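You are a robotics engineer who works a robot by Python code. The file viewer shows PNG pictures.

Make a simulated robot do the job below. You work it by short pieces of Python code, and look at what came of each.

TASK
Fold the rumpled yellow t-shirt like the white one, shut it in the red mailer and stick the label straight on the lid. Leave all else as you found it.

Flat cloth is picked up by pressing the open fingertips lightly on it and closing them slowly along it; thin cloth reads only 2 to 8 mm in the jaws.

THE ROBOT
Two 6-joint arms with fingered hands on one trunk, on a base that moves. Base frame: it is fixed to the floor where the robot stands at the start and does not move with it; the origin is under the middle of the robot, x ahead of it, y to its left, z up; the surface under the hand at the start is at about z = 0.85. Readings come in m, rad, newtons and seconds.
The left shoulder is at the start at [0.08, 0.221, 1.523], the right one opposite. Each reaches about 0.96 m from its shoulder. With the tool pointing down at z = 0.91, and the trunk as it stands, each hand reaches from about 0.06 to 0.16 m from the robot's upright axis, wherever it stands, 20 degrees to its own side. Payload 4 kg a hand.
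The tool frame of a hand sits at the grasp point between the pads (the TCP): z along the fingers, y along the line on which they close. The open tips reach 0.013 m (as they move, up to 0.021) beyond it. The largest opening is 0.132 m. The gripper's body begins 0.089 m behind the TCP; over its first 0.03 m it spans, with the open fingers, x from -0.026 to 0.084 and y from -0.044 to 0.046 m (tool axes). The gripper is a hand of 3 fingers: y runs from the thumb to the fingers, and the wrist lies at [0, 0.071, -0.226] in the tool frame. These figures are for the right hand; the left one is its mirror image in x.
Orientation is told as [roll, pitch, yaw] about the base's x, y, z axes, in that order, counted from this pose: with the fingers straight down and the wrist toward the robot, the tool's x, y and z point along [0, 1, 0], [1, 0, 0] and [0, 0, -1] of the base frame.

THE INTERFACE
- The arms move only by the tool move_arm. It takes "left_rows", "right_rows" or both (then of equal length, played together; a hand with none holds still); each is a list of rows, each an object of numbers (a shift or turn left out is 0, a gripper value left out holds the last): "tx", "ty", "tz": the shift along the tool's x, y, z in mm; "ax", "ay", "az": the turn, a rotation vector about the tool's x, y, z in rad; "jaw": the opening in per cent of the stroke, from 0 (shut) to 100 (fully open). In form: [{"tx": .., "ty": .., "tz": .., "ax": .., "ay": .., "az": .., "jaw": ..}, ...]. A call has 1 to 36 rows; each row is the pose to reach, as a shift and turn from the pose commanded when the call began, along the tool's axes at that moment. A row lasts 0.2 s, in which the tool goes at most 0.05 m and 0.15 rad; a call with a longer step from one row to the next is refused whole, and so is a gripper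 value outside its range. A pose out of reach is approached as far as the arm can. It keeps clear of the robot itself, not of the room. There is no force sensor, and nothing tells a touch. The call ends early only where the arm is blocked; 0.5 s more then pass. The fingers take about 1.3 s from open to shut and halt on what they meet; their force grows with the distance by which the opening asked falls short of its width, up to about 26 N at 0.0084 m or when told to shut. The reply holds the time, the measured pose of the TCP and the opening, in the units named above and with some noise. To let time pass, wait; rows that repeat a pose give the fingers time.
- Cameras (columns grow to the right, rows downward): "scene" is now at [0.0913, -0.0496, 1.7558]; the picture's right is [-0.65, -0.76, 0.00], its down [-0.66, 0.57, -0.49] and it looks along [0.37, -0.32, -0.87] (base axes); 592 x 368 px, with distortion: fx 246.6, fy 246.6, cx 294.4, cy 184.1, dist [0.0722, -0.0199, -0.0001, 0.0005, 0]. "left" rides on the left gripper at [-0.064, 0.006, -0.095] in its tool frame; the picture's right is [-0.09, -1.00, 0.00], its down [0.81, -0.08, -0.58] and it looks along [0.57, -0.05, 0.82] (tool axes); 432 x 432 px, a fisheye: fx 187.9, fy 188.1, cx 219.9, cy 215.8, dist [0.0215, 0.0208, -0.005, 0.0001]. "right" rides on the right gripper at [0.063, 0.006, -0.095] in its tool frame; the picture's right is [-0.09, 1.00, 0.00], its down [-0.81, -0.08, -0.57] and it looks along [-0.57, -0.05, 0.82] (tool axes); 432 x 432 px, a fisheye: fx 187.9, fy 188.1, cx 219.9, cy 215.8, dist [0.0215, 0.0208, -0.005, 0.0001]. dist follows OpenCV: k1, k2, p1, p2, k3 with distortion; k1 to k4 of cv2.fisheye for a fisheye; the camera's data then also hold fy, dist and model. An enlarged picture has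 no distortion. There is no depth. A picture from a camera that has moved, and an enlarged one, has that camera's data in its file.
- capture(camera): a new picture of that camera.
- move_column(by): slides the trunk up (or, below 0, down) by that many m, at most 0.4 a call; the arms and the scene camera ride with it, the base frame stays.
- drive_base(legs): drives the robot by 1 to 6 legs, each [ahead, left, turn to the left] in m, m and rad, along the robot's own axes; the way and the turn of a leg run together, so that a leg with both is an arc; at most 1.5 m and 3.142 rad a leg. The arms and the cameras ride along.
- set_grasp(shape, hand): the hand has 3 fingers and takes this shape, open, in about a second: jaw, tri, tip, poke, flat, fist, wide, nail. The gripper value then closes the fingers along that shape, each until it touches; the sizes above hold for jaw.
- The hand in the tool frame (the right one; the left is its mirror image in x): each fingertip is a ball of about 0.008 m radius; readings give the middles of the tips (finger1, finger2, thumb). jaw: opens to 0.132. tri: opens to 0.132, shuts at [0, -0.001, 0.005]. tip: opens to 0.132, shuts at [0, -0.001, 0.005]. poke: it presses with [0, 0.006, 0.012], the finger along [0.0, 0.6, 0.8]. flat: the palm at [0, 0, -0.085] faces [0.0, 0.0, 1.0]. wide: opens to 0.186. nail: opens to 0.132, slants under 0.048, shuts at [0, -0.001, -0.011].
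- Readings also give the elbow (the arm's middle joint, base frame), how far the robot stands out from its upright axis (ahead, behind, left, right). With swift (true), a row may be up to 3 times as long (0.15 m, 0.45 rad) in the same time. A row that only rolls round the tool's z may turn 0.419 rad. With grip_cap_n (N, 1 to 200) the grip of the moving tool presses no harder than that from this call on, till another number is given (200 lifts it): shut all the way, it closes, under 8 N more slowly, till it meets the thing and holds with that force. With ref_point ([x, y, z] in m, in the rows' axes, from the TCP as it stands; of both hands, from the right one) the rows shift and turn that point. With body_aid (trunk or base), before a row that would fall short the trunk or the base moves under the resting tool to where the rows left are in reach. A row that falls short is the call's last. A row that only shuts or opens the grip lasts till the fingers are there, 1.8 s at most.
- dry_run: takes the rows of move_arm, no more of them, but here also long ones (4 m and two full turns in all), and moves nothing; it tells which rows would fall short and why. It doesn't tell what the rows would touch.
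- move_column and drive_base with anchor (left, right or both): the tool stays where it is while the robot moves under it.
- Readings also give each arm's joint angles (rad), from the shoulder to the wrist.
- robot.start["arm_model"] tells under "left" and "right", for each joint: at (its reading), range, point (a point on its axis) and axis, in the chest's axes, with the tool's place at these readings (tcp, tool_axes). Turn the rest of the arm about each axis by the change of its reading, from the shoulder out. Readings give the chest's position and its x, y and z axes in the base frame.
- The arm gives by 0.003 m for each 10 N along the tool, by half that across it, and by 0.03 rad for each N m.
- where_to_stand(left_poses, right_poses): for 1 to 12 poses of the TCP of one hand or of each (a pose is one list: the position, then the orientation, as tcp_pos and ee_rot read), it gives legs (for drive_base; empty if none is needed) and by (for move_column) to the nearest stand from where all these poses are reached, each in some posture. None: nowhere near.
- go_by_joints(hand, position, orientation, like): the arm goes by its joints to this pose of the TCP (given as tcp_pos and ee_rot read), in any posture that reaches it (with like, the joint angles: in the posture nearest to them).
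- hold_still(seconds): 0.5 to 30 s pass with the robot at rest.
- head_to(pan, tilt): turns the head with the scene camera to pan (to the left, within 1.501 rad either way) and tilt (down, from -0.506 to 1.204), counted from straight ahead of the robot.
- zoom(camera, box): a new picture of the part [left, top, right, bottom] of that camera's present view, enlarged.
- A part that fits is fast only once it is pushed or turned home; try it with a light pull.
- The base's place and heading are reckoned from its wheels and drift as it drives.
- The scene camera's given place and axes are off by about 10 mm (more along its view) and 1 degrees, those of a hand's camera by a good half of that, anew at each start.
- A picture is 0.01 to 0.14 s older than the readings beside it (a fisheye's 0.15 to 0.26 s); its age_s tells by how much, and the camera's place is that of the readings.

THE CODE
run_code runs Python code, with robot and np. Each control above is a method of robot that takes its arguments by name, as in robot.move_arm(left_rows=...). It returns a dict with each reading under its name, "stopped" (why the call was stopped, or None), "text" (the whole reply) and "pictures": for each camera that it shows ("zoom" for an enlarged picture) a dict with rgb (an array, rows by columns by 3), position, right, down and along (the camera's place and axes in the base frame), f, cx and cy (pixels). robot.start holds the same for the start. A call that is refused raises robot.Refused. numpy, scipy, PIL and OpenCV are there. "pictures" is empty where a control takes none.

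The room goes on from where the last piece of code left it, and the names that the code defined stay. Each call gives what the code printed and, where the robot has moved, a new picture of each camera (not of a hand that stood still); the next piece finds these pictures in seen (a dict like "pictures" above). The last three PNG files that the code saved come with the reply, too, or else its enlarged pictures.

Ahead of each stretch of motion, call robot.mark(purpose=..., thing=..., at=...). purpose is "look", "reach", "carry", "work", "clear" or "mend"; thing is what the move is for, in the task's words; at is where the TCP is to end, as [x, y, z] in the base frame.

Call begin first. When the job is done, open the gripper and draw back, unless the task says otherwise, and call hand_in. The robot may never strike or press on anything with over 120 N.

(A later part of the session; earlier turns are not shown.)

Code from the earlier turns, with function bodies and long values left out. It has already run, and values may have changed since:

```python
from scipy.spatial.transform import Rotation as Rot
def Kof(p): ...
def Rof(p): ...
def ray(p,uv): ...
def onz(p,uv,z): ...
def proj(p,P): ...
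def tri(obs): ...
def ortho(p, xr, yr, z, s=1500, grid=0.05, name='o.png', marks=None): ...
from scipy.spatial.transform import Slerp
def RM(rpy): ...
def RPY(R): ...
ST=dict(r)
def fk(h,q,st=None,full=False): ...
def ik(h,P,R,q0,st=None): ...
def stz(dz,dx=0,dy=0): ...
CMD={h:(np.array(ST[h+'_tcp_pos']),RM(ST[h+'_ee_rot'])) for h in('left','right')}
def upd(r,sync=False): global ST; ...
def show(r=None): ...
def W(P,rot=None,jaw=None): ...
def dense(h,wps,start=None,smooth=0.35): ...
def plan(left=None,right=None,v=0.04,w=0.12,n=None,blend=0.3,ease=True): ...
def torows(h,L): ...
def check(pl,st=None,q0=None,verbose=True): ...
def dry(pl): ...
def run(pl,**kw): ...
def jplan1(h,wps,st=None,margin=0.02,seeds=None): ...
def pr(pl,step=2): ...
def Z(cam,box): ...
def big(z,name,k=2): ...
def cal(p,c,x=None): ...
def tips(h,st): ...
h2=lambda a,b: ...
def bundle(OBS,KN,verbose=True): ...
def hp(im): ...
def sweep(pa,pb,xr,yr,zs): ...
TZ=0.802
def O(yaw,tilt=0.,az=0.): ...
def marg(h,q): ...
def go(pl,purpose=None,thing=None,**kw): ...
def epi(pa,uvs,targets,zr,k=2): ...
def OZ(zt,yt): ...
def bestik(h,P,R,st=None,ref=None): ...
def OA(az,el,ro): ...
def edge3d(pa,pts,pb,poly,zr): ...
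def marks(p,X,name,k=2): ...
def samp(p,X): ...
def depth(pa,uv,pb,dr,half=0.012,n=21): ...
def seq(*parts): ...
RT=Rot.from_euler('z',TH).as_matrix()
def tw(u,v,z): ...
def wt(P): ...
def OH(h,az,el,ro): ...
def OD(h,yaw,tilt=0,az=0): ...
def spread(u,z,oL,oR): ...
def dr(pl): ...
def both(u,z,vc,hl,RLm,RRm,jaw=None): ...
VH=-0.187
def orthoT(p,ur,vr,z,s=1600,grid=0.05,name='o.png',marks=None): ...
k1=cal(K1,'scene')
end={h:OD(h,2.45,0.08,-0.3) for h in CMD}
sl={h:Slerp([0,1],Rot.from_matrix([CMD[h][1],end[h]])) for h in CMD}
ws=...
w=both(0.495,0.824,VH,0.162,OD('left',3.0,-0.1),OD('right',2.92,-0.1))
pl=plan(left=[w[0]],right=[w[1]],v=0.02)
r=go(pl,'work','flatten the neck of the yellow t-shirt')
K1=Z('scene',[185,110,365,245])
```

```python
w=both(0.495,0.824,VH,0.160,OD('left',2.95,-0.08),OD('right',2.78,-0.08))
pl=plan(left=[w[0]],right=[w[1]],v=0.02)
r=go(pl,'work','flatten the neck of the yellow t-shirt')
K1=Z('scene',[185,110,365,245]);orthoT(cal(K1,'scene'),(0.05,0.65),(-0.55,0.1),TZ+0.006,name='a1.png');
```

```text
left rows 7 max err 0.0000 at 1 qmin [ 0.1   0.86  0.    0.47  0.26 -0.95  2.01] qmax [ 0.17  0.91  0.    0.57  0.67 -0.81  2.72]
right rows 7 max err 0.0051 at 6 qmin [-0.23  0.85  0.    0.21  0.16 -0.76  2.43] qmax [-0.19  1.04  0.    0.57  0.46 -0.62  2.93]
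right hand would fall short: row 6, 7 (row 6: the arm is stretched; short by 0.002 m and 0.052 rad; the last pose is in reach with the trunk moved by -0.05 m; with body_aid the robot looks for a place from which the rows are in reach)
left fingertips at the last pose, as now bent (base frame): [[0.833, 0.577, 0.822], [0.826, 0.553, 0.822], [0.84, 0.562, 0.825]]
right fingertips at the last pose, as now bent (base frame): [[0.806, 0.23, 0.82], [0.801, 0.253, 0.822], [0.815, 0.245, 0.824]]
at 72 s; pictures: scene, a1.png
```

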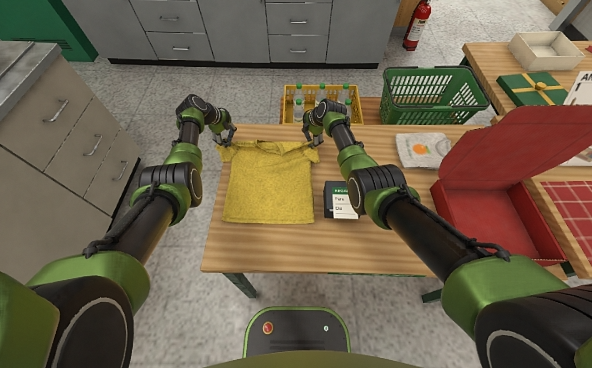

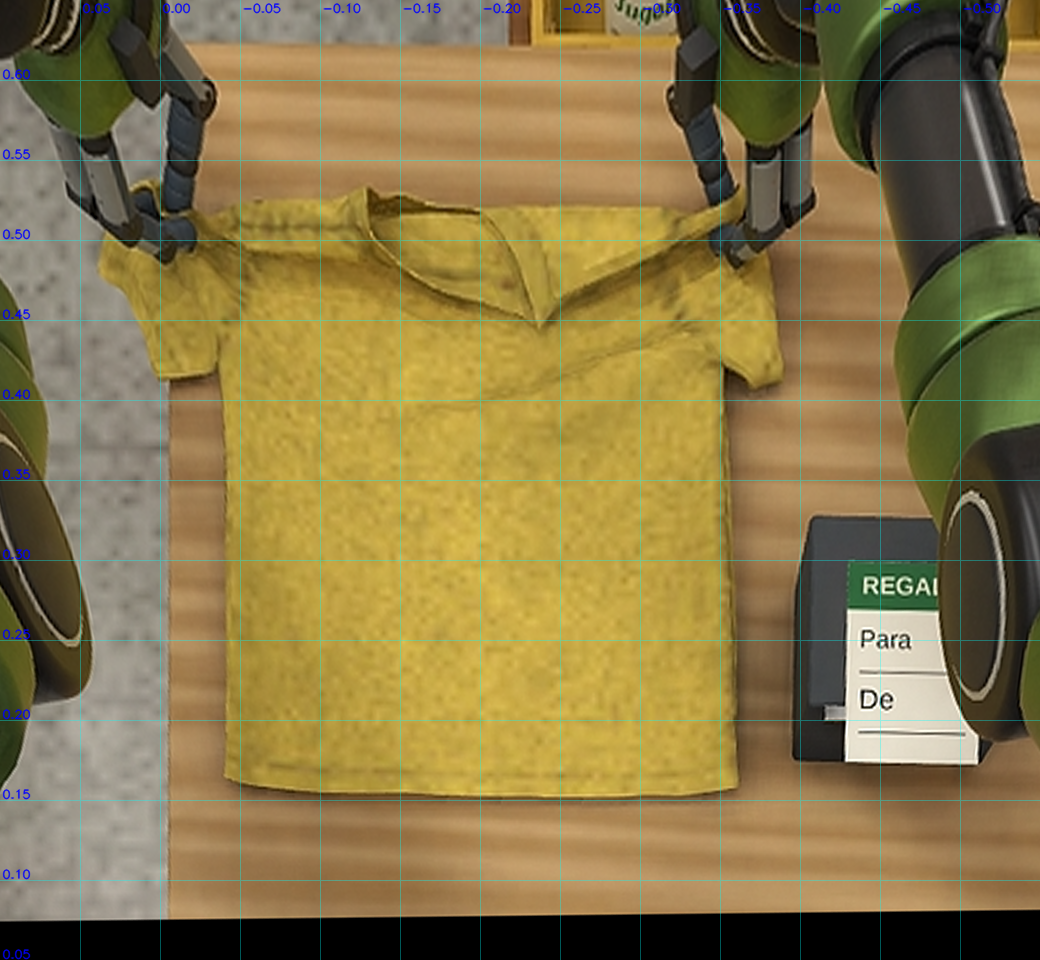

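```python
robot.mark(purpose='work',thing='flatten the neck of the yellow t-shirt',at=[float(x) for x in CMD['left'][0]])
r=robot.move_column(by=-0.07,anchor='both');upd(r,True);show()
w=both(0.495,0.824,VH,0.160,OD('left',2.95,-0.15),OD('right',2.74,-0.15))
pl=plan(left=[w[0]],right=[w[1]],v=0.02)
r=go(pl,'work','flatten the neck of the yellow t-shirt')
K1=Z('scene',[175,85,375,225]);orthoT(cal(K1,'scene'),(0.05,0.65),(-0.55,0.1),TZ+0.006,name='a1.png');
```

```text
t 73.6 stopped None base [0.0423, 0.3434, -0.068] chest z 1.2843
  left [0.8416, 0.5699, 0.8284] [-0.033, 0.069, 2.373] w 0.0083 q [0.176, 0.789, 0.0, 0.904, 0.592, -1.183, 2.173]
  right [0.8153, 0.2349, 0.8258] [0.036, 0.073, -2.528] w 0.0067 q [-0.188, 0.78, 0.0, 0.911, 0.377, -1.004, 2.541]
left rows 7 max err 0.0000 at 1 qmin [ 0.1   0.8   0.    0.67  0.2  -1.17  2.2 ] qmax [ 0.17  0.92  0.    0.88  0.57 -1.08  2.8 ]
right rows 7 max err 0.0000 at 1 qmin [-0.22  0.8   0.    0.46  0.17 -0.99  2.56] qmax [-0.19  1.03  0.    0.88  0.37 -0.95  2.93]
t 76.4 stopped None base [0.0423, 0.3434, -0.068] chest z 1.2842
  left [0.8365, 0.5641, 0.8231] [0.028, -0.145, 2.864] w 0.0082 q [0.105, 0.904, 0.0, 0.714, 0.204, -1.096, 2.796]
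  right [0.811, 0.2432, 0.822] [-0.061, -0.139, -2.816] w 0.0066 q [-0.22, 1.005, 0.0, 0.511, 0.168, -0.972, 2.936]
at 76 s; pictures: scene, right, left, a1.png
```

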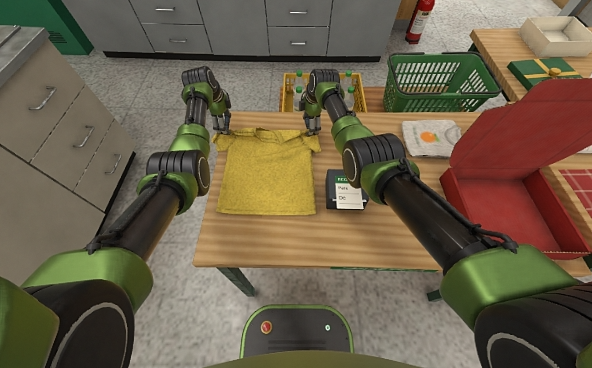

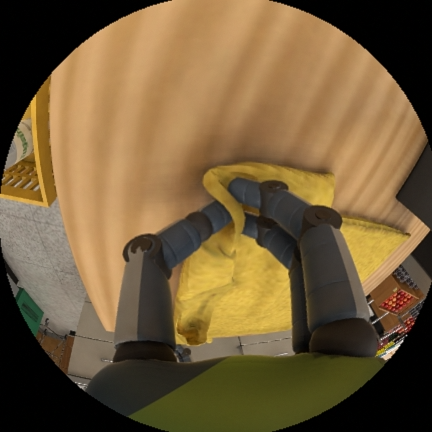

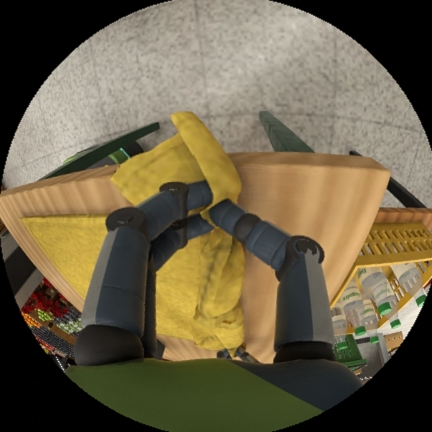

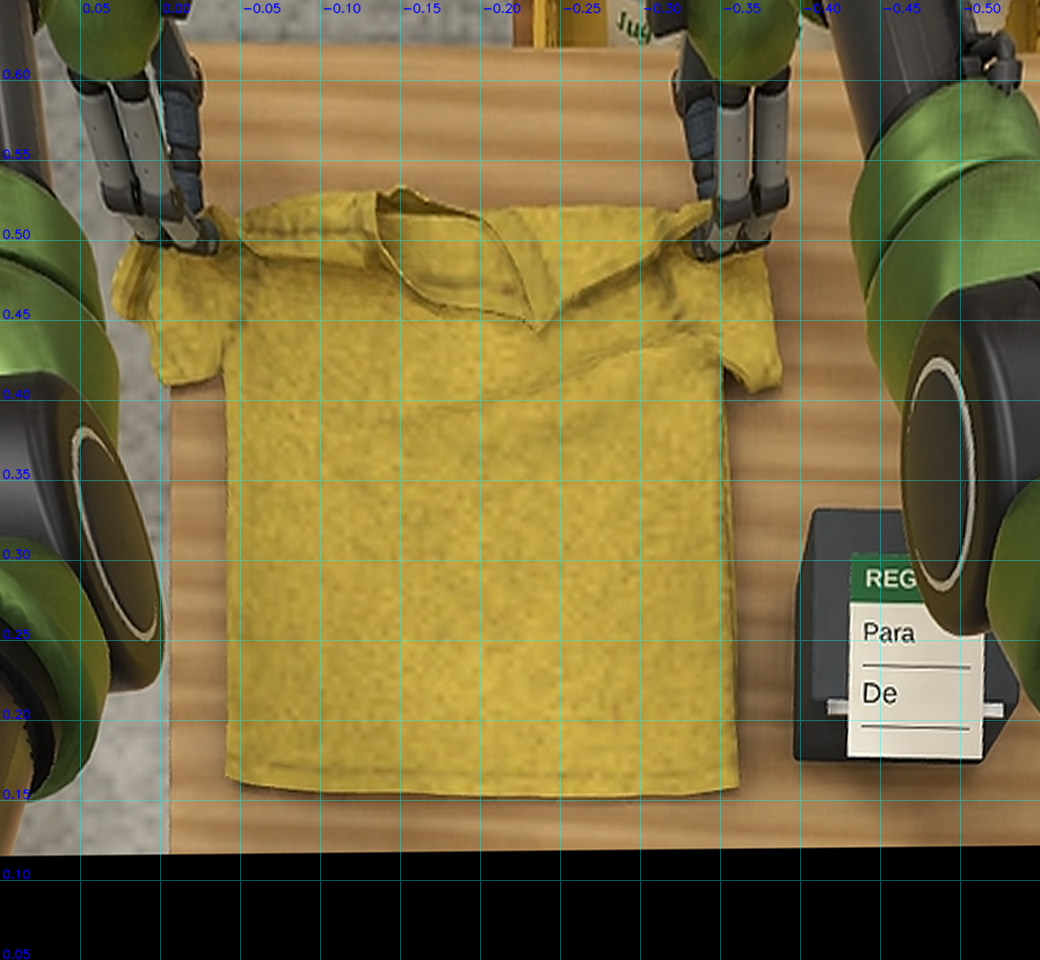

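```python
M1=Z('scene',[225,110,315,166]);M2=Z('right',[165,240,255,355]);M3=Z('left',[175,240,265,360]);big(M1,'a1.png');big(M2,'a2.png');big(M3,'a3.png')
```

```text
at 76 s; pictures: a1.png, a2.png, a3.png
```

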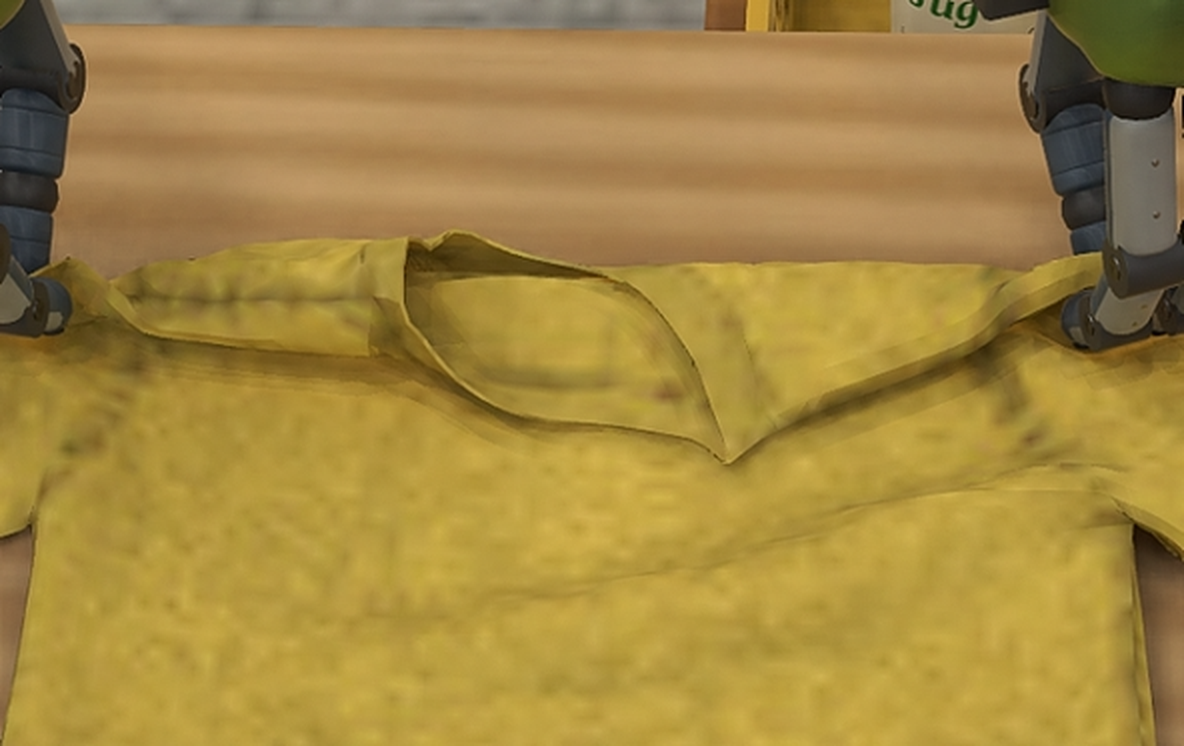

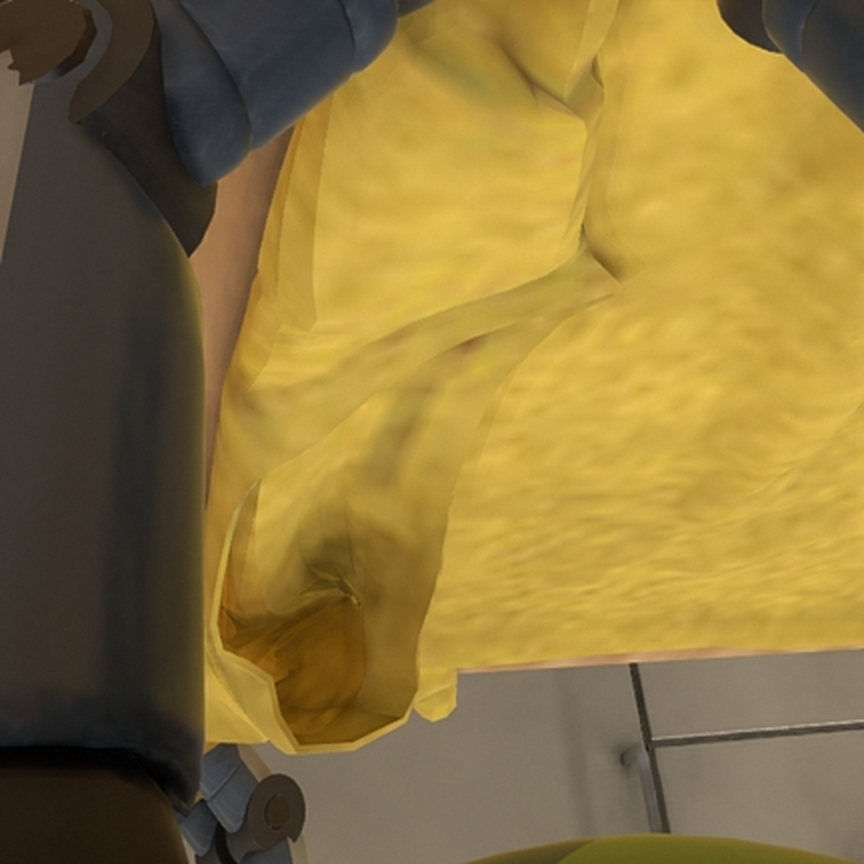

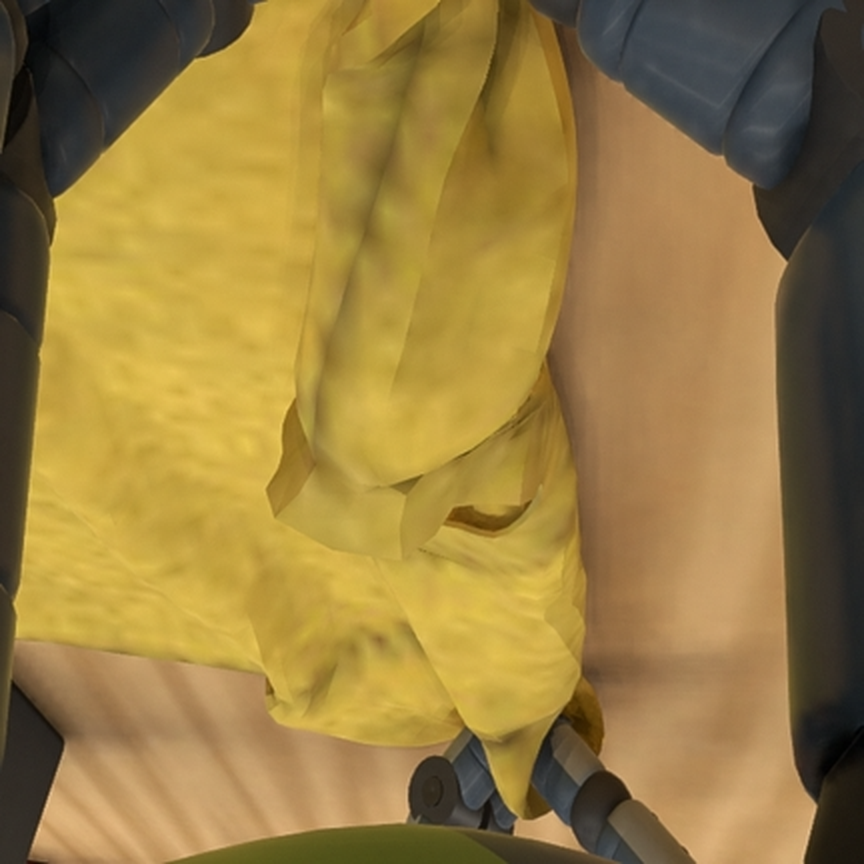

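```python
m1_,m2_,m3_=cal(M1,'scene'),cal(M2,'right'),cal(M3,'left')
def T3(n,o):
    X,e=tri(o);print(n,wt(X).round(4),np.round(e,4));return wt(X)
T3('Rneck',[(m1_,h2(728,462)),(m2_,h2(622,290))])
print('back collar');E=edge3d(m1_,[h2(*x) for x in[(690,440),(620,428),(540,420),(490,403),(440,365),(408,318)]],m2_,[h2(*x) for x in[(622,290),(560,320),(505,385),(460,480),(440,570),(420,650),(410,712)]],np.arange(0.8,0.88,0.001));print(np.array([wt(x) for x in E]))
print('front collar');E=edge3d(m1_,[h2(*x) for x in[(712,420),(690,355),(660,310),(620,280),(540,262),(455,232),(408,240)]],m2_,[h2(*x) for x in[(622,290),(480,335),(380,390),(260,480),(220,570),(218,640),(272,690),(296,752)]],np.arange(0.8,0.88,0.001));print(np.array([wt(x) for x in E]))
for uv in[(560,680),(800,500),(850,330)]:
    c,X=depth(m1_,h2(*uv),m2_,np.arange(0.85,1.05,0.001),half=0.02);print(uv,round(c,2),wt(X))
```

```text
Rneck [ 0.4408 -0.2372  0.8078] [0.0015 0.0015]
back collar
(345.0, 220.0) [0.7759 0.3689 0.808 ] 0.6
(310.0, 214.0) [0.7811 0.389  0.809 ] 0.7
(270.0, 210.0) [0.7832 0.4118 0.812 ] 0.3
(245.0, 201.5) [0.7854 0.4255 0.818 ] 0.5
(220.0, 182.5) [0.7891 0.4382 0.831 ] 0.9
(204.0, 159.0) [0.7935 0.4453 0.846 ] 2.9
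[[ 0.4503 -0.2249  0.808 ]
 [ 0.4539 -0.2044  0.809 ]
 [ 0.4542 -0.1815  0.812 ]
 [ 0.4553 -0.1676  0.818 ]
 [ 0.4579 -0.1547  0.831 ]
 [ 0.4618 -0.1473  0.846 ]]
front collar
(356.0, 210.0) [0.7822 0.3622 0.809 ] 1.5
(345.0, 177.5) [0.8023 0.3676 0.815 ] 1.6
(330.0, 155.0) [0.8159 0.3757 0.82  ] 1.9
(310.0, 140.0) [0.8258 0.3869 0.823 ] 0.9
(270.0, 131.0) [0.8318 0.41   0.826 ] 1.2
(227.5, 116.0) [0.8178 0.4312 0.854 ] 3.3
(204.0, 120.0) [0.8177 0.4448 0.852 ] 9.0
[[ 0.4571 -0.231   0.809 ]
 [ 0.4767 -0.224   0.815 ]
 [ 0.4897 -0.2149  0.82  ]
 [ 0.4986 -0.2029  0.823 ]
 [ 0.5028 -0.1794  0.826 ]
 [ 0.4871 -0.1594  0.854 ]
 [ 0.4859 -0.1458  0.852 ]]
code31:10: RuntimeWarning: invalid value encountered in scalar divide
  s1,s2=Pm@samp(pa,Xs),Pm@samp(pb,Xs);best.append((s1@s2/np.linalg.norm(s1)/np.linalg.norm(s2),X))
(560, 680) 0.71 [ 0.3733 -0.1913  0.7951]
(800, 500) 0.15 [ 0.4929 -0.2523  0.7309]
(850, 330) 0.19 [ 0.4873 -0.2705  0.8144]
at 76 s; pictures: none, as the robot has not moved
```

```python
for yaw,tilt in((1.57,0),(1.57,0.3),(1.8,0.2),(1.8,0.35),(2.0,0.2)):
    print(yaw,tilt,[(ik('left',tw(0.19,v,z),OD('left',yaw,tilt),[0,0.3,0,2.0,0.7,-1.7,1.8])[0][5].round(2)) for v,z in((-0.05,0.812),(-0.05,0.9),(-0.12,0.89),(-0.19,0.82))])
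for yaw,tilt in((2.5,0.3),(2.5,0.5)):
    print(yaw,tilt,[ik('right',tw(u,-0.147,z),OD('right',yaw,tilt),ST['right_joint angles']) for u,z in((0.475,0.845),(0.59,0.82))])
RNk=OD('right',2.5,0.3,0.2);RHl=OD('left',1.8,0.35)
pl=seq(dict(left=[W(tw(0.503,-0.025,0.824),None,22)],right=[W(tw(0.503,-0.349,0.824),None,22)],n=4,ease=False),
       dict(left=[W(tw(0.535,-0.015,0.835),OD('left',2.85,0.05)),W(tw(0.52,-0.01,0.90),OD('left',2.6,0.2)),W(tw(0.24,0.03,0.92),OD('left',2.0,0.35),40)],
            right=[W(tw(0.535,-0.358,0.835),OD('right',2.7,0.05)),W(tw(0.52,-0.335,0.91),OD('right',2.6,0.2)),W(tw(0.465,-0.155,0.915),RNk,40)],v=[0.02,0.03,0.04]))
check(pl);print(dr(pl))
```

```text
1.57 0 [np.float64(-2.01), np.float64(-2.01), np.float64(-2.01), np.float64(-1.9)]
1.57 0.3 [np.float64(-1.89), np.float64(-2.01), np.float64(-1.95), np.float64(-1.66)]
1.8 0.2 [np.float64(-1.82), np.float64(-2.01), np.float64(-1.88), np.float64(-1.6)]
1.8 0.35 [np.float64(-1.7), np.float64(-1.89), np.float64(-1.75), np.float64(-1.45)]
2.0 0.2 [np.float64(-1.69), np.float64(-1.89), np.float64(-1.76), np.float64(-1.47)]
2.5 0.3 [(array([-0.54  ,  0.8293,  0.    ,  0.8103, -0.0625, -0.6871,  3.002 ]), 0.0013600964647784066), (array([-0.4571,  1.0932,  0.    ,  0.211 ,  0.1848, -0.2102,  2.7247]), 0.05999969763027971)]
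2.5 0.5 [(array([-0.5607,  0.6954,  0.    ,  0.9781, -0.1603, -0.5525,  3.002 ]), 0.007253710167769633), (array([-0.4743,  1.0582,  0.    ,  0.2119, -0.0779, -0.0581,  2.9166]), 0.0458235914064439)]
left rows 18 max err 0.0000 at 7 qmin [ 0.1   0.17  0.    0.58  0.2  -1.87  1.87] qmax [ 0.48  0.97  0.    2.14  0.91 -0.97  2.8 ]
right rows 18 max err 0.0008 at 3 qmin [-0.56  0.78  0.    0.21 -0.12 -1.02  2.8 ] qmax [-0.21  1.15  0.    1.11  0.2  -0.82  3.  ]
every row is in reach
left
at 76 s; pictures: scene
```

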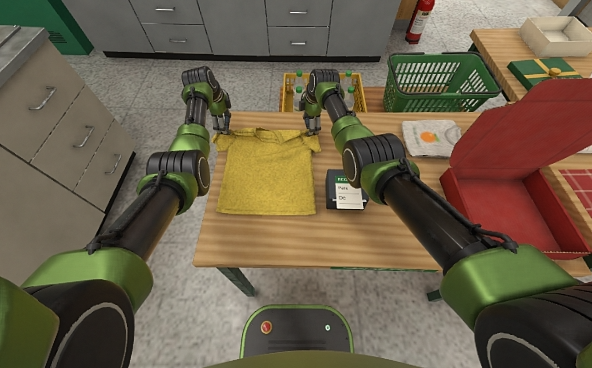

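```python
for yaw,tilt in((2.7,0.2),(2.7,0.4)):
    print(yaw,tilt,[ik('left',tw(u,-0.147,z),OD('left',yaw,tilt),ST['left_joint angles']) for u,z in((0.475,0.845),(0.59,0.82))])
RNk=OD('left',2.65,0.3)
pl=seq(dict(left=[W(tw(0.503,-0.025,0.824),None,22)],right=[W(tw(0.503,-0.349,0.824),OD('right',2.72,-0.08),22)],n=4,ease=False),
       dict(left=[W(tw(0.535,-0.015,0.835),OD('left',2.85,0.1)),W(tw(0.52,-0.03,0.905),OD('left',2.75,0.2)),W(tw(0.455,-0.125,0.915),RNk,36)],
            right=[W(tw(0.535,-0.358,0.835),OD('right',2.65,0.15)),W(tw(0.51,-0.37,0.91),OD('right',2.5,0.3)),W(tw(0.42,-0.41,0.95),OD('right',2.2,0.3),36)],v=[0.02,0.03,0.035]))
r=go(pl,'clear','yellow t-shirt')
K1=Z('scene',[175,85,375,225]);orthoT(cal(K1,'scene'),(0.05,0.65),(-0.55,0.1),TZ+0.004,name='a1.png');
```

```text
2.7 0.2 [(array([-0.0631,  0.5591,  0.    ,  1.3203,  0.2752, -1.0371,  2.6876]), 1.845772406904747e-13), (array([-0.0547,  1.1082,  0.    ,  0.2114,  0.5191, -0.4986,  2.3607]), 0.006506884153308984)]
2.7 0.4 [(array([-0.0671,  0.434 ,  0.    ,  1.4483,  0.3042, -0.8483,  2.6183]), 2.765399781465008e-11), (array([-0.0566,  0.8427,  0.    ,  0.6656,  0.5026, -0.5062,  2.3695]), 1.7884476158600705e-08)]
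left rows 15 max err 0.0000 at 2 qmin [-0.02  0.5   0.    0.58  0.2  -1.18  2.57] qmax [ 0.13  0.97  0.    1.59  0.38 -0.96  2.8 ]
right rows 15 max err 0.0000 at 1 qmin [-0.22  0.52  0.    0.5   0.17 -1.43  2.36] qmax [-0.11  1.01  0.    1.7   0.47 -0.87  2.92]
t 80.8 stopped None base [0.0423, 0.3434, -0.068] chest z 1.2837
  left [0.7873, 0.4675, 0.9152] [-0.141, 0.266, 2.553] w 0.0472 q [-0.016, 0.492, 0.0, 1.613, 0.328, -1.18, 2.634]
  right [0.7321, 0.186, 0.9496] [0.239, 0.176, -2.263] w 0.0458 q [-0.11, 0.518, 0.0, 1.703, 0.469, -1.431, 2.363]
at 81 s; pictures: scene, right, left, a1.png
```

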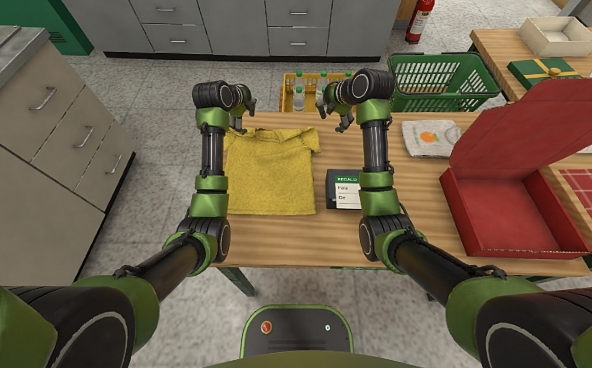

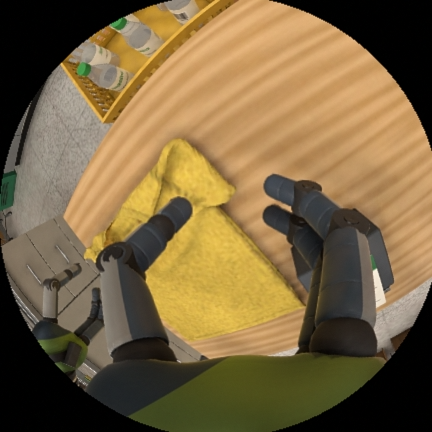

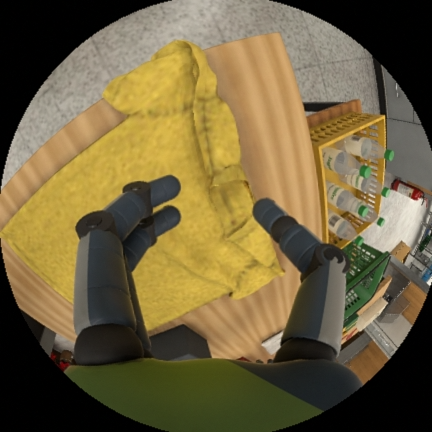

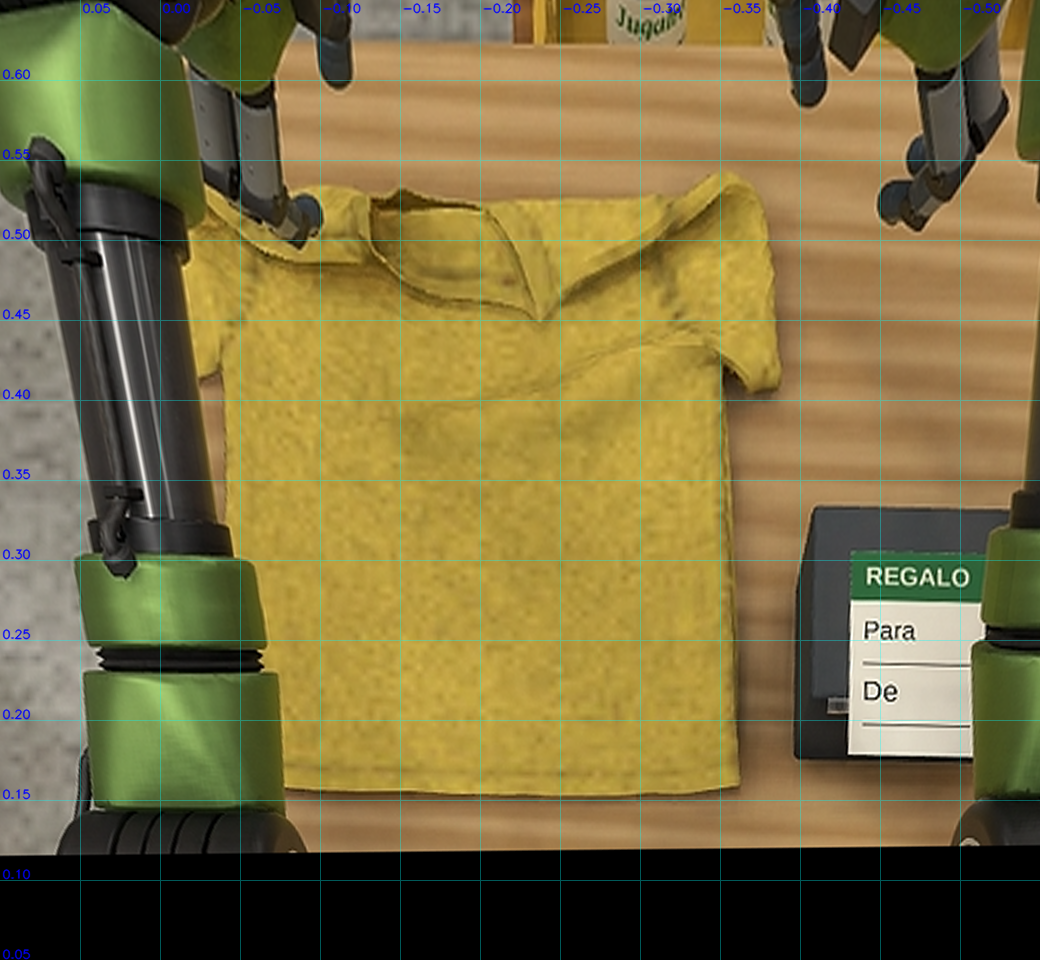

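```python
M1=Z('scene',[235,112,325,168]);M2=Z('right',[125,125,245,245]);M3=Z('left',[95,30,295,260]);big(M1,'a1.png');big(M2,'a2.png');big(M3,'a3.png')
```

```text
at 81 s; pictures: a1.png, a2.png, a3.png
```

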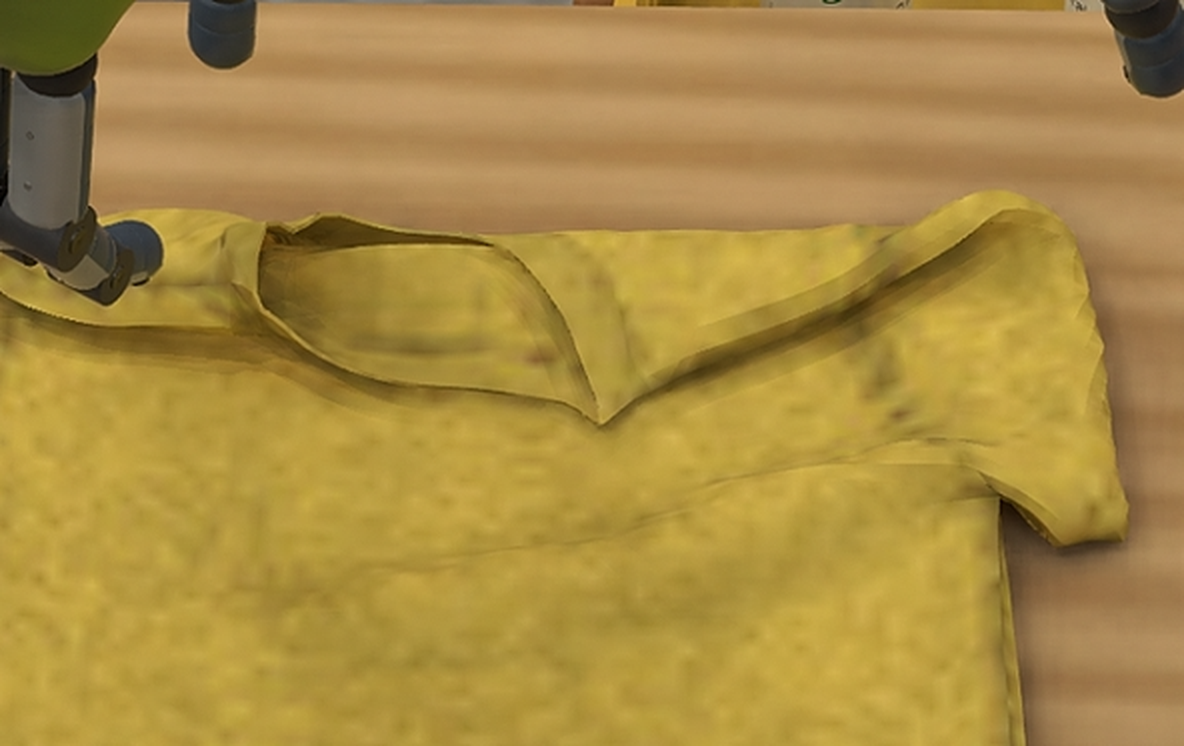

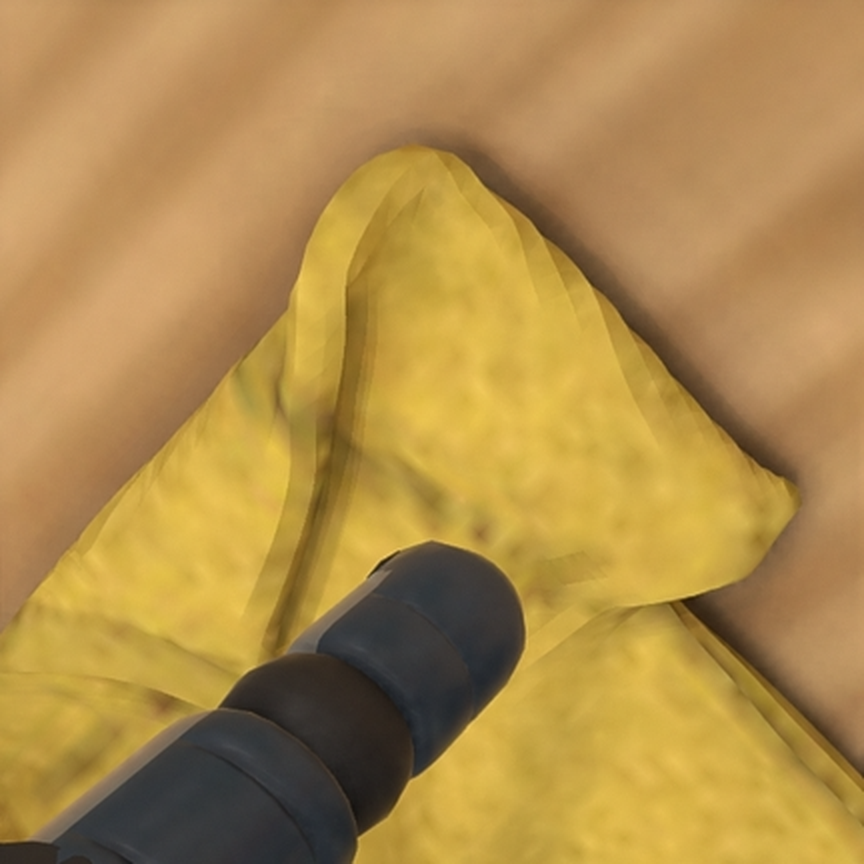

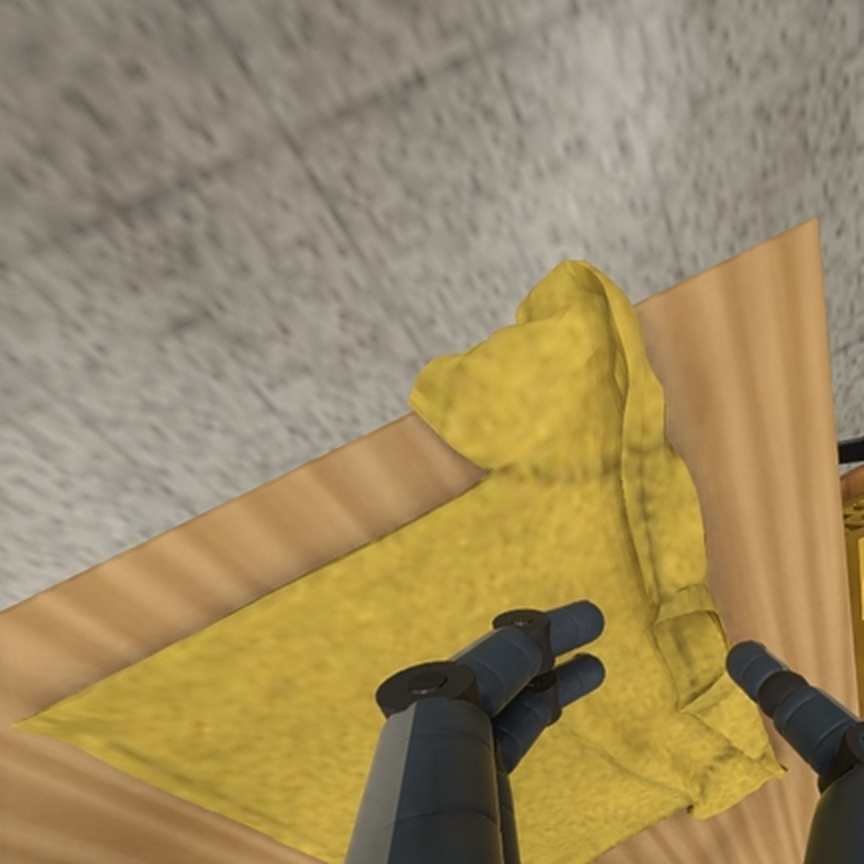

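```python
m1_,m3_=cal(M1,'scene'),cal(M3,'left')
a=T3('near',[(m1_,h2(262,303)),(m3_,h2(654,630))]);b=T3('far',[(m1_,h2(266,228)),(m3_,h2(712,612))]);c=T3('Rneck',[(m1_,h2(601,424)),(m3_,h2(678,712))])
G=(a+b)/2;print(G)
G=np.array([G[0]+0.002,G[1]+0.008,0.833])
if abs(G[0]-0.48)<0.02 and abs(G[1]+0.135)<0.02:
    pl=seq(dict(left=[W(tw(G[0]-0.008,G[1]+0.002,0.875),RNk,36),W(tw(*G),RNk,34)],v=0.025),dict(left=[W(None,None,0)],n=4,ease=False))
    r=go(pl,'reach','neck of the yellow t-shirt')
    G1=Z('left',[140,110,310,280]);big(G1,'a1.png')
```

```text
near [ 0.4581 -0.1429  0.8444] [0.0009 0.0009]
far [ 0.4906 -0.1446  0.8467] [0.0046 0.0046]
Rneck [ 0.4468 -0.2376  0.8074] [0.0001 0.0001]
[ 0.4744 -0.1437  0.8455]
left rows 10 max err 0.0000 at 5 qmin [-0.04  0.5   0.    1.35  0.33 -1.16  2.55] qmax [-0.02  0.5   0.    1.58  0.35 -0.94  2.63]
t 84.5 stopped None base [0.0423, 0.3434, -0.068] chest z 1.2837
  left [0.8084, 0.4561, 0.8302] [-0.141, 0.266, 2.553] w 0.0114 q [-0.033, 0.485, 0.0, 1.37, 0.36, -0.941, 2.555]
  right [0.7323, 0.186, 0.9497] [0.241, 0.176, -2.263] w 0.0458 q [-0.11, 0.518, 0.0, 1.703, 0.469, -1.431, 2.363]
at 85 s; pictures: scene, left, a1.png
```

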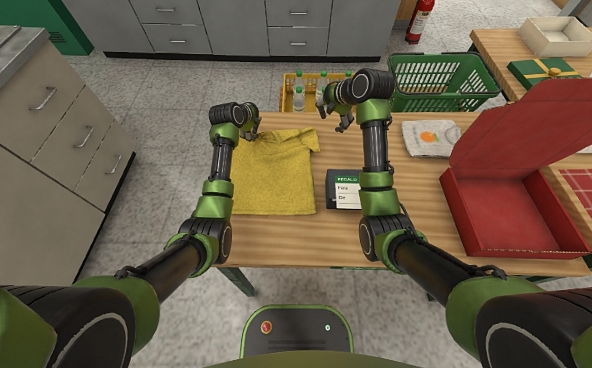

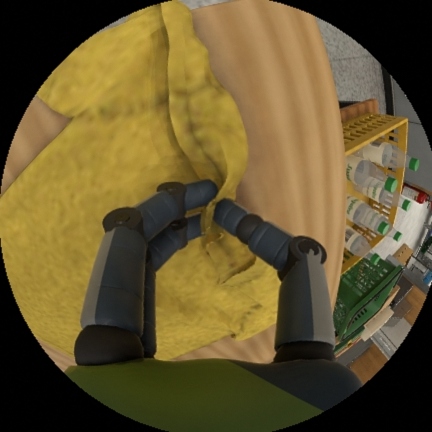

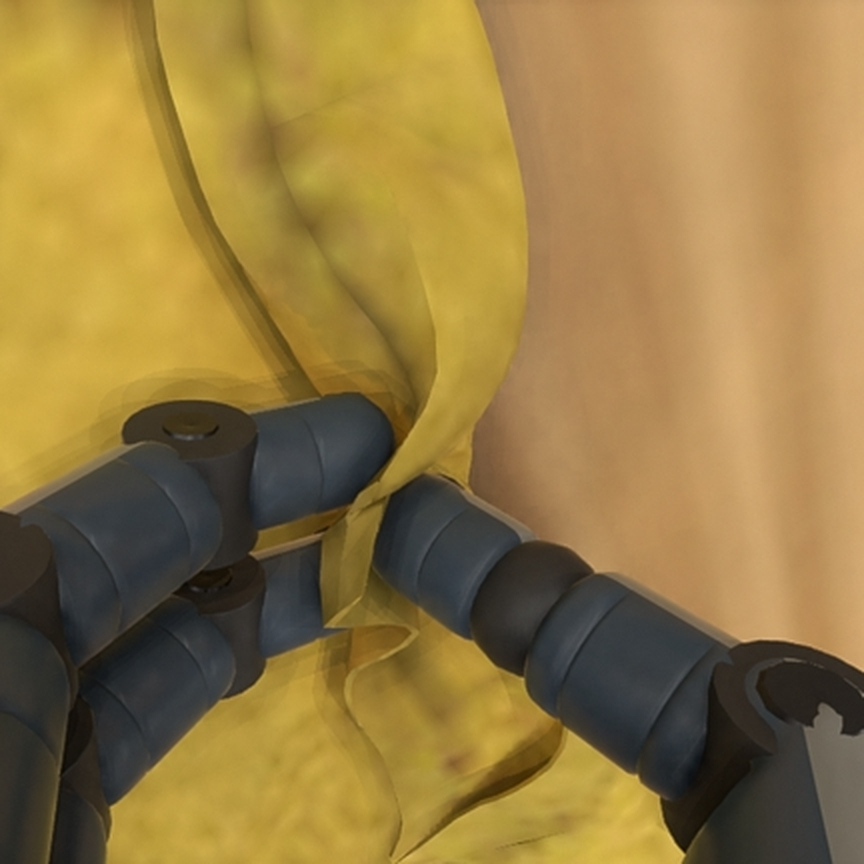

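```python
pl=plan(left=[W(tw(0.50,-0.137,0.858)),W(tw(0.545,-0.139,0.852),OD('left',2.65,0.35)),W(tw(0.572,-0.14,0.820),OD('left',2.65,0.38))],v=0.02)
r=go(pl,'work','turn out the neck of the yellow t-shirt')
K1=Z('scene',[175,85,375,225]);orthoT(cal(K1,'scene'),(0.05,0.65),(-0.55,0.1),TZ+0.004,name='a1.png');
```

```text
left rows 9 max err 0.0000 at 0 qmin [-0.04  0.51  0.    0.8   0.35 -0.95  2.35] qmax [-0.04  0.77  0.    1.35  0.5  -0.62  2.56]
t 86.9 stopped None base [0.0423, 0.3434, -0.068] chest z 1.2837
  left [0.904, 0.4437, 0.8223] [-0.182, 0.335, 2.541] w 0.0076 q [-0.038, 0.763, 0.0, 0.834, 0.497, -0.63, 2.36]
  right [0.7317, 0.186, 0.9499] [0.241, 0.176, -2.263] w 0.0458 q [-0.11, 0.518, 0.0, 1.703, 0.469, -1.431, 2.363]
at 87 s; pictures: scene, left, a1.png
```

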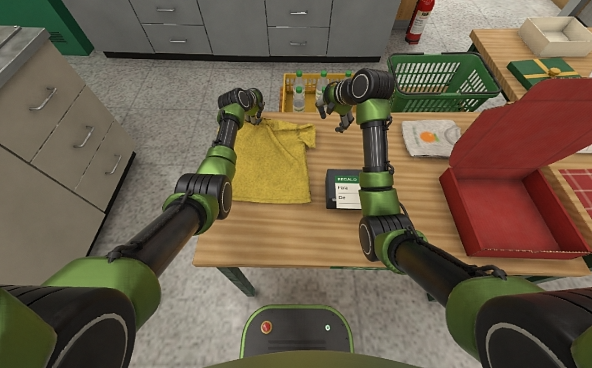

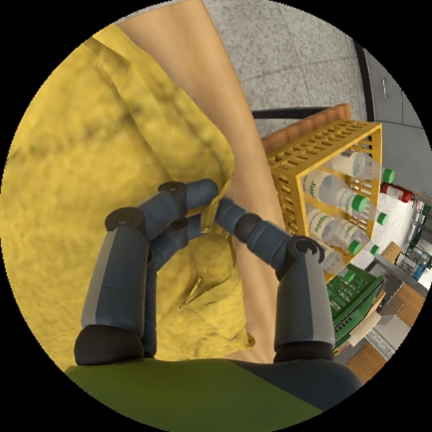

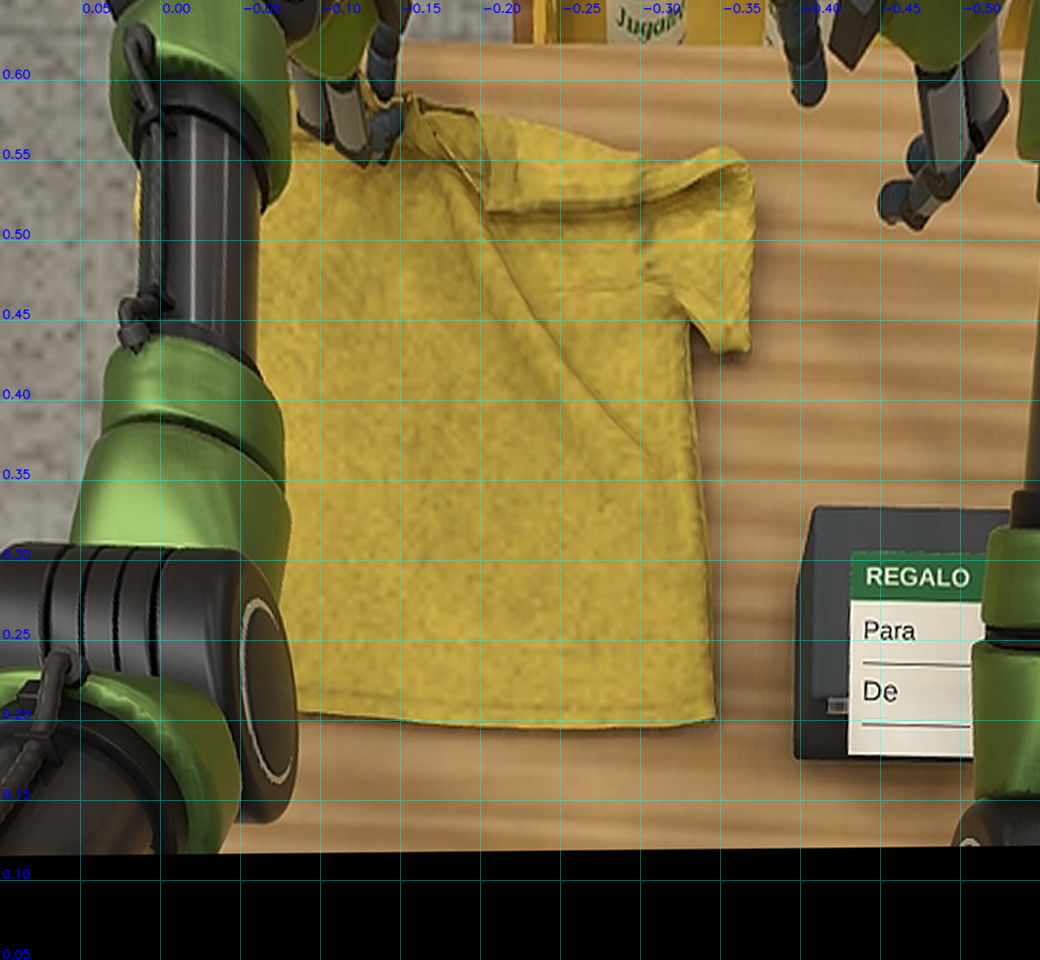

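```python
M1=Z('scene',[230,105,320,161]);M2=Z('right',[70,120,230,280]);M3=Z('left',[70,25,280,235]);big(M1,'a1.png');big(M2,'a2.png');big(M3,'a3.png')
```

```text
at 87 s; pictures: a1.png, a2.png, a3.png
```

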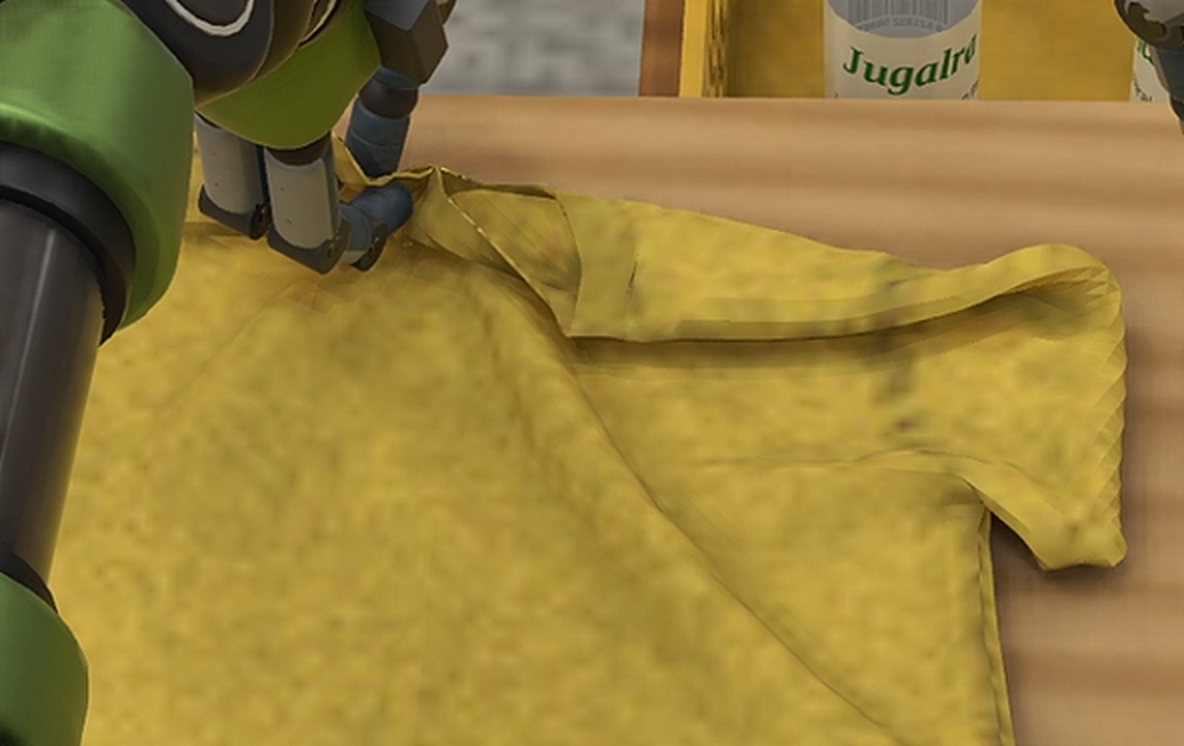

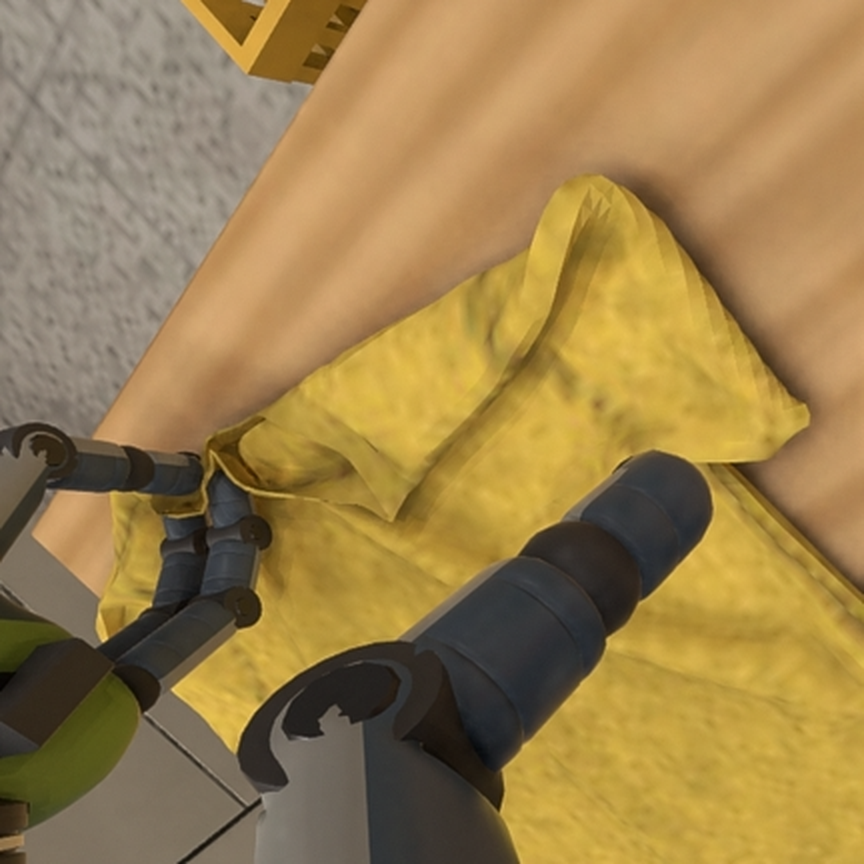

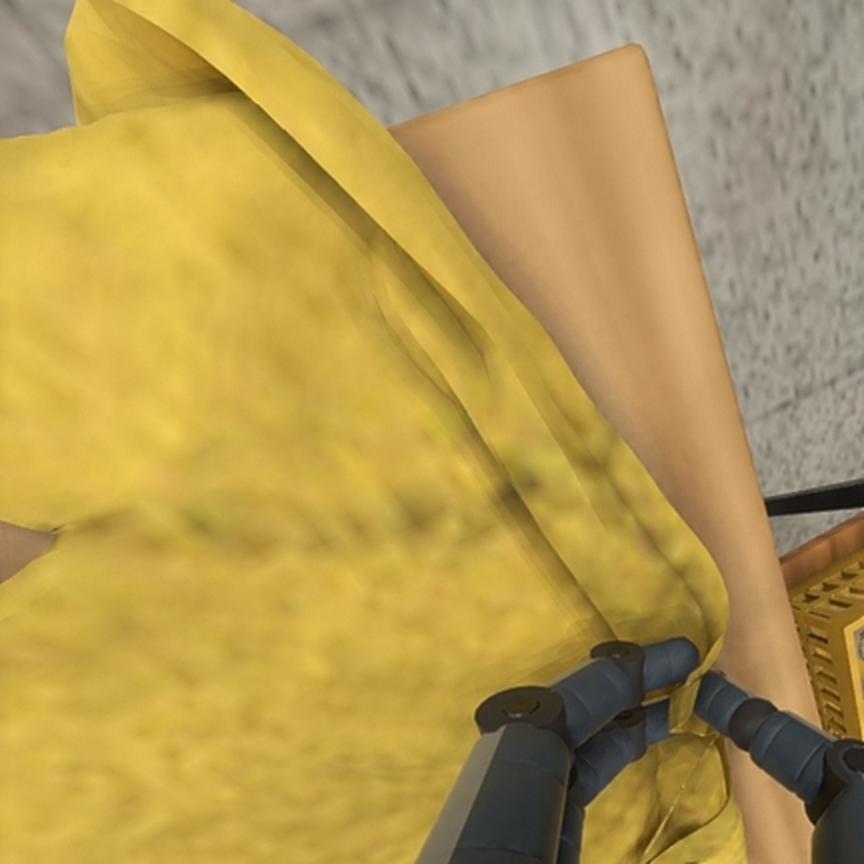

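```python
RHL,RHR=OD('left',2.5),OD('right',2.45)
pl=seq(dict(left=[W(tw(0.570,-0.14,0.822),None,22)],n=3,ease=False),
       dict(left=[W(tw(0.565,-0.135,0.885)),W(tw(0.40,-0.09,0.91),OD('left',2.55,0.15)),W(tw(0.255,-0.06,0.875),RHL,34)],
            right=[W(tw(0.39,-0.39,0.95)),W(tw(0.29,-0.335,0.93),OD('right',2.4,0.1)),W(tw(0.235,-0.315,0.88),RHR,34)],v=0.035))
r=go(pl,'mend','hem corners of the yellow t-shirt')
K1=Z('scene',[175,85,375,225]);orthoT(cal(K1,'scene'),(0.05,0.65),(-0.55,0.1),TZ+0.002,name='a1.png')
orthoT(cal(seen['left'],'left'),(0.15,0.33),(-0.14,0.04),TZ+0.002,s=3500,grid=0.02,name='a2.png');orthoT(cal(seen['right'],'right'),(0.13,0.31),(-0.42,-0.24),TZ+0.002,s=3500,grid=0.02,name='a3.png');
```

```text
left rows 17 max err 0.0000 at 0 qmin [-0.04  0.2   0.    0.81  0.39 -1.68  2.35] qmax [ 0.16  0.77  0.    2.03  0.5  -0.62  2.55]
right rows 17 max err 0.0000 at 0 qmin [-0.41  0.22  0.    1.7   0.18 -1.57  2.36] qmax [-0.11  0.52  0.    2.01  0.47 -1.43  2.93]
t 91.8 stopped None base [0.0423, 0.3434, -0.068] chest z 1.2843
  left [0.5948, 0.5506, 0.8734] [0.004, 0.003, 2.419] w 0.0433 q [0.169, 0.192, 0.0, 2.028, 0.496, -1.681, 2.517]
  right [0.5553, 0.2967, 0.8803] [-0.009, 0.002, -2.53] w 0.0445 q [-0.408, 0.223, 0.0, 2.009, 0.182, -1.55, 2.932]
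at 92 s; pictures: scene, right, left, a1.png, a2.png, a3.png
```

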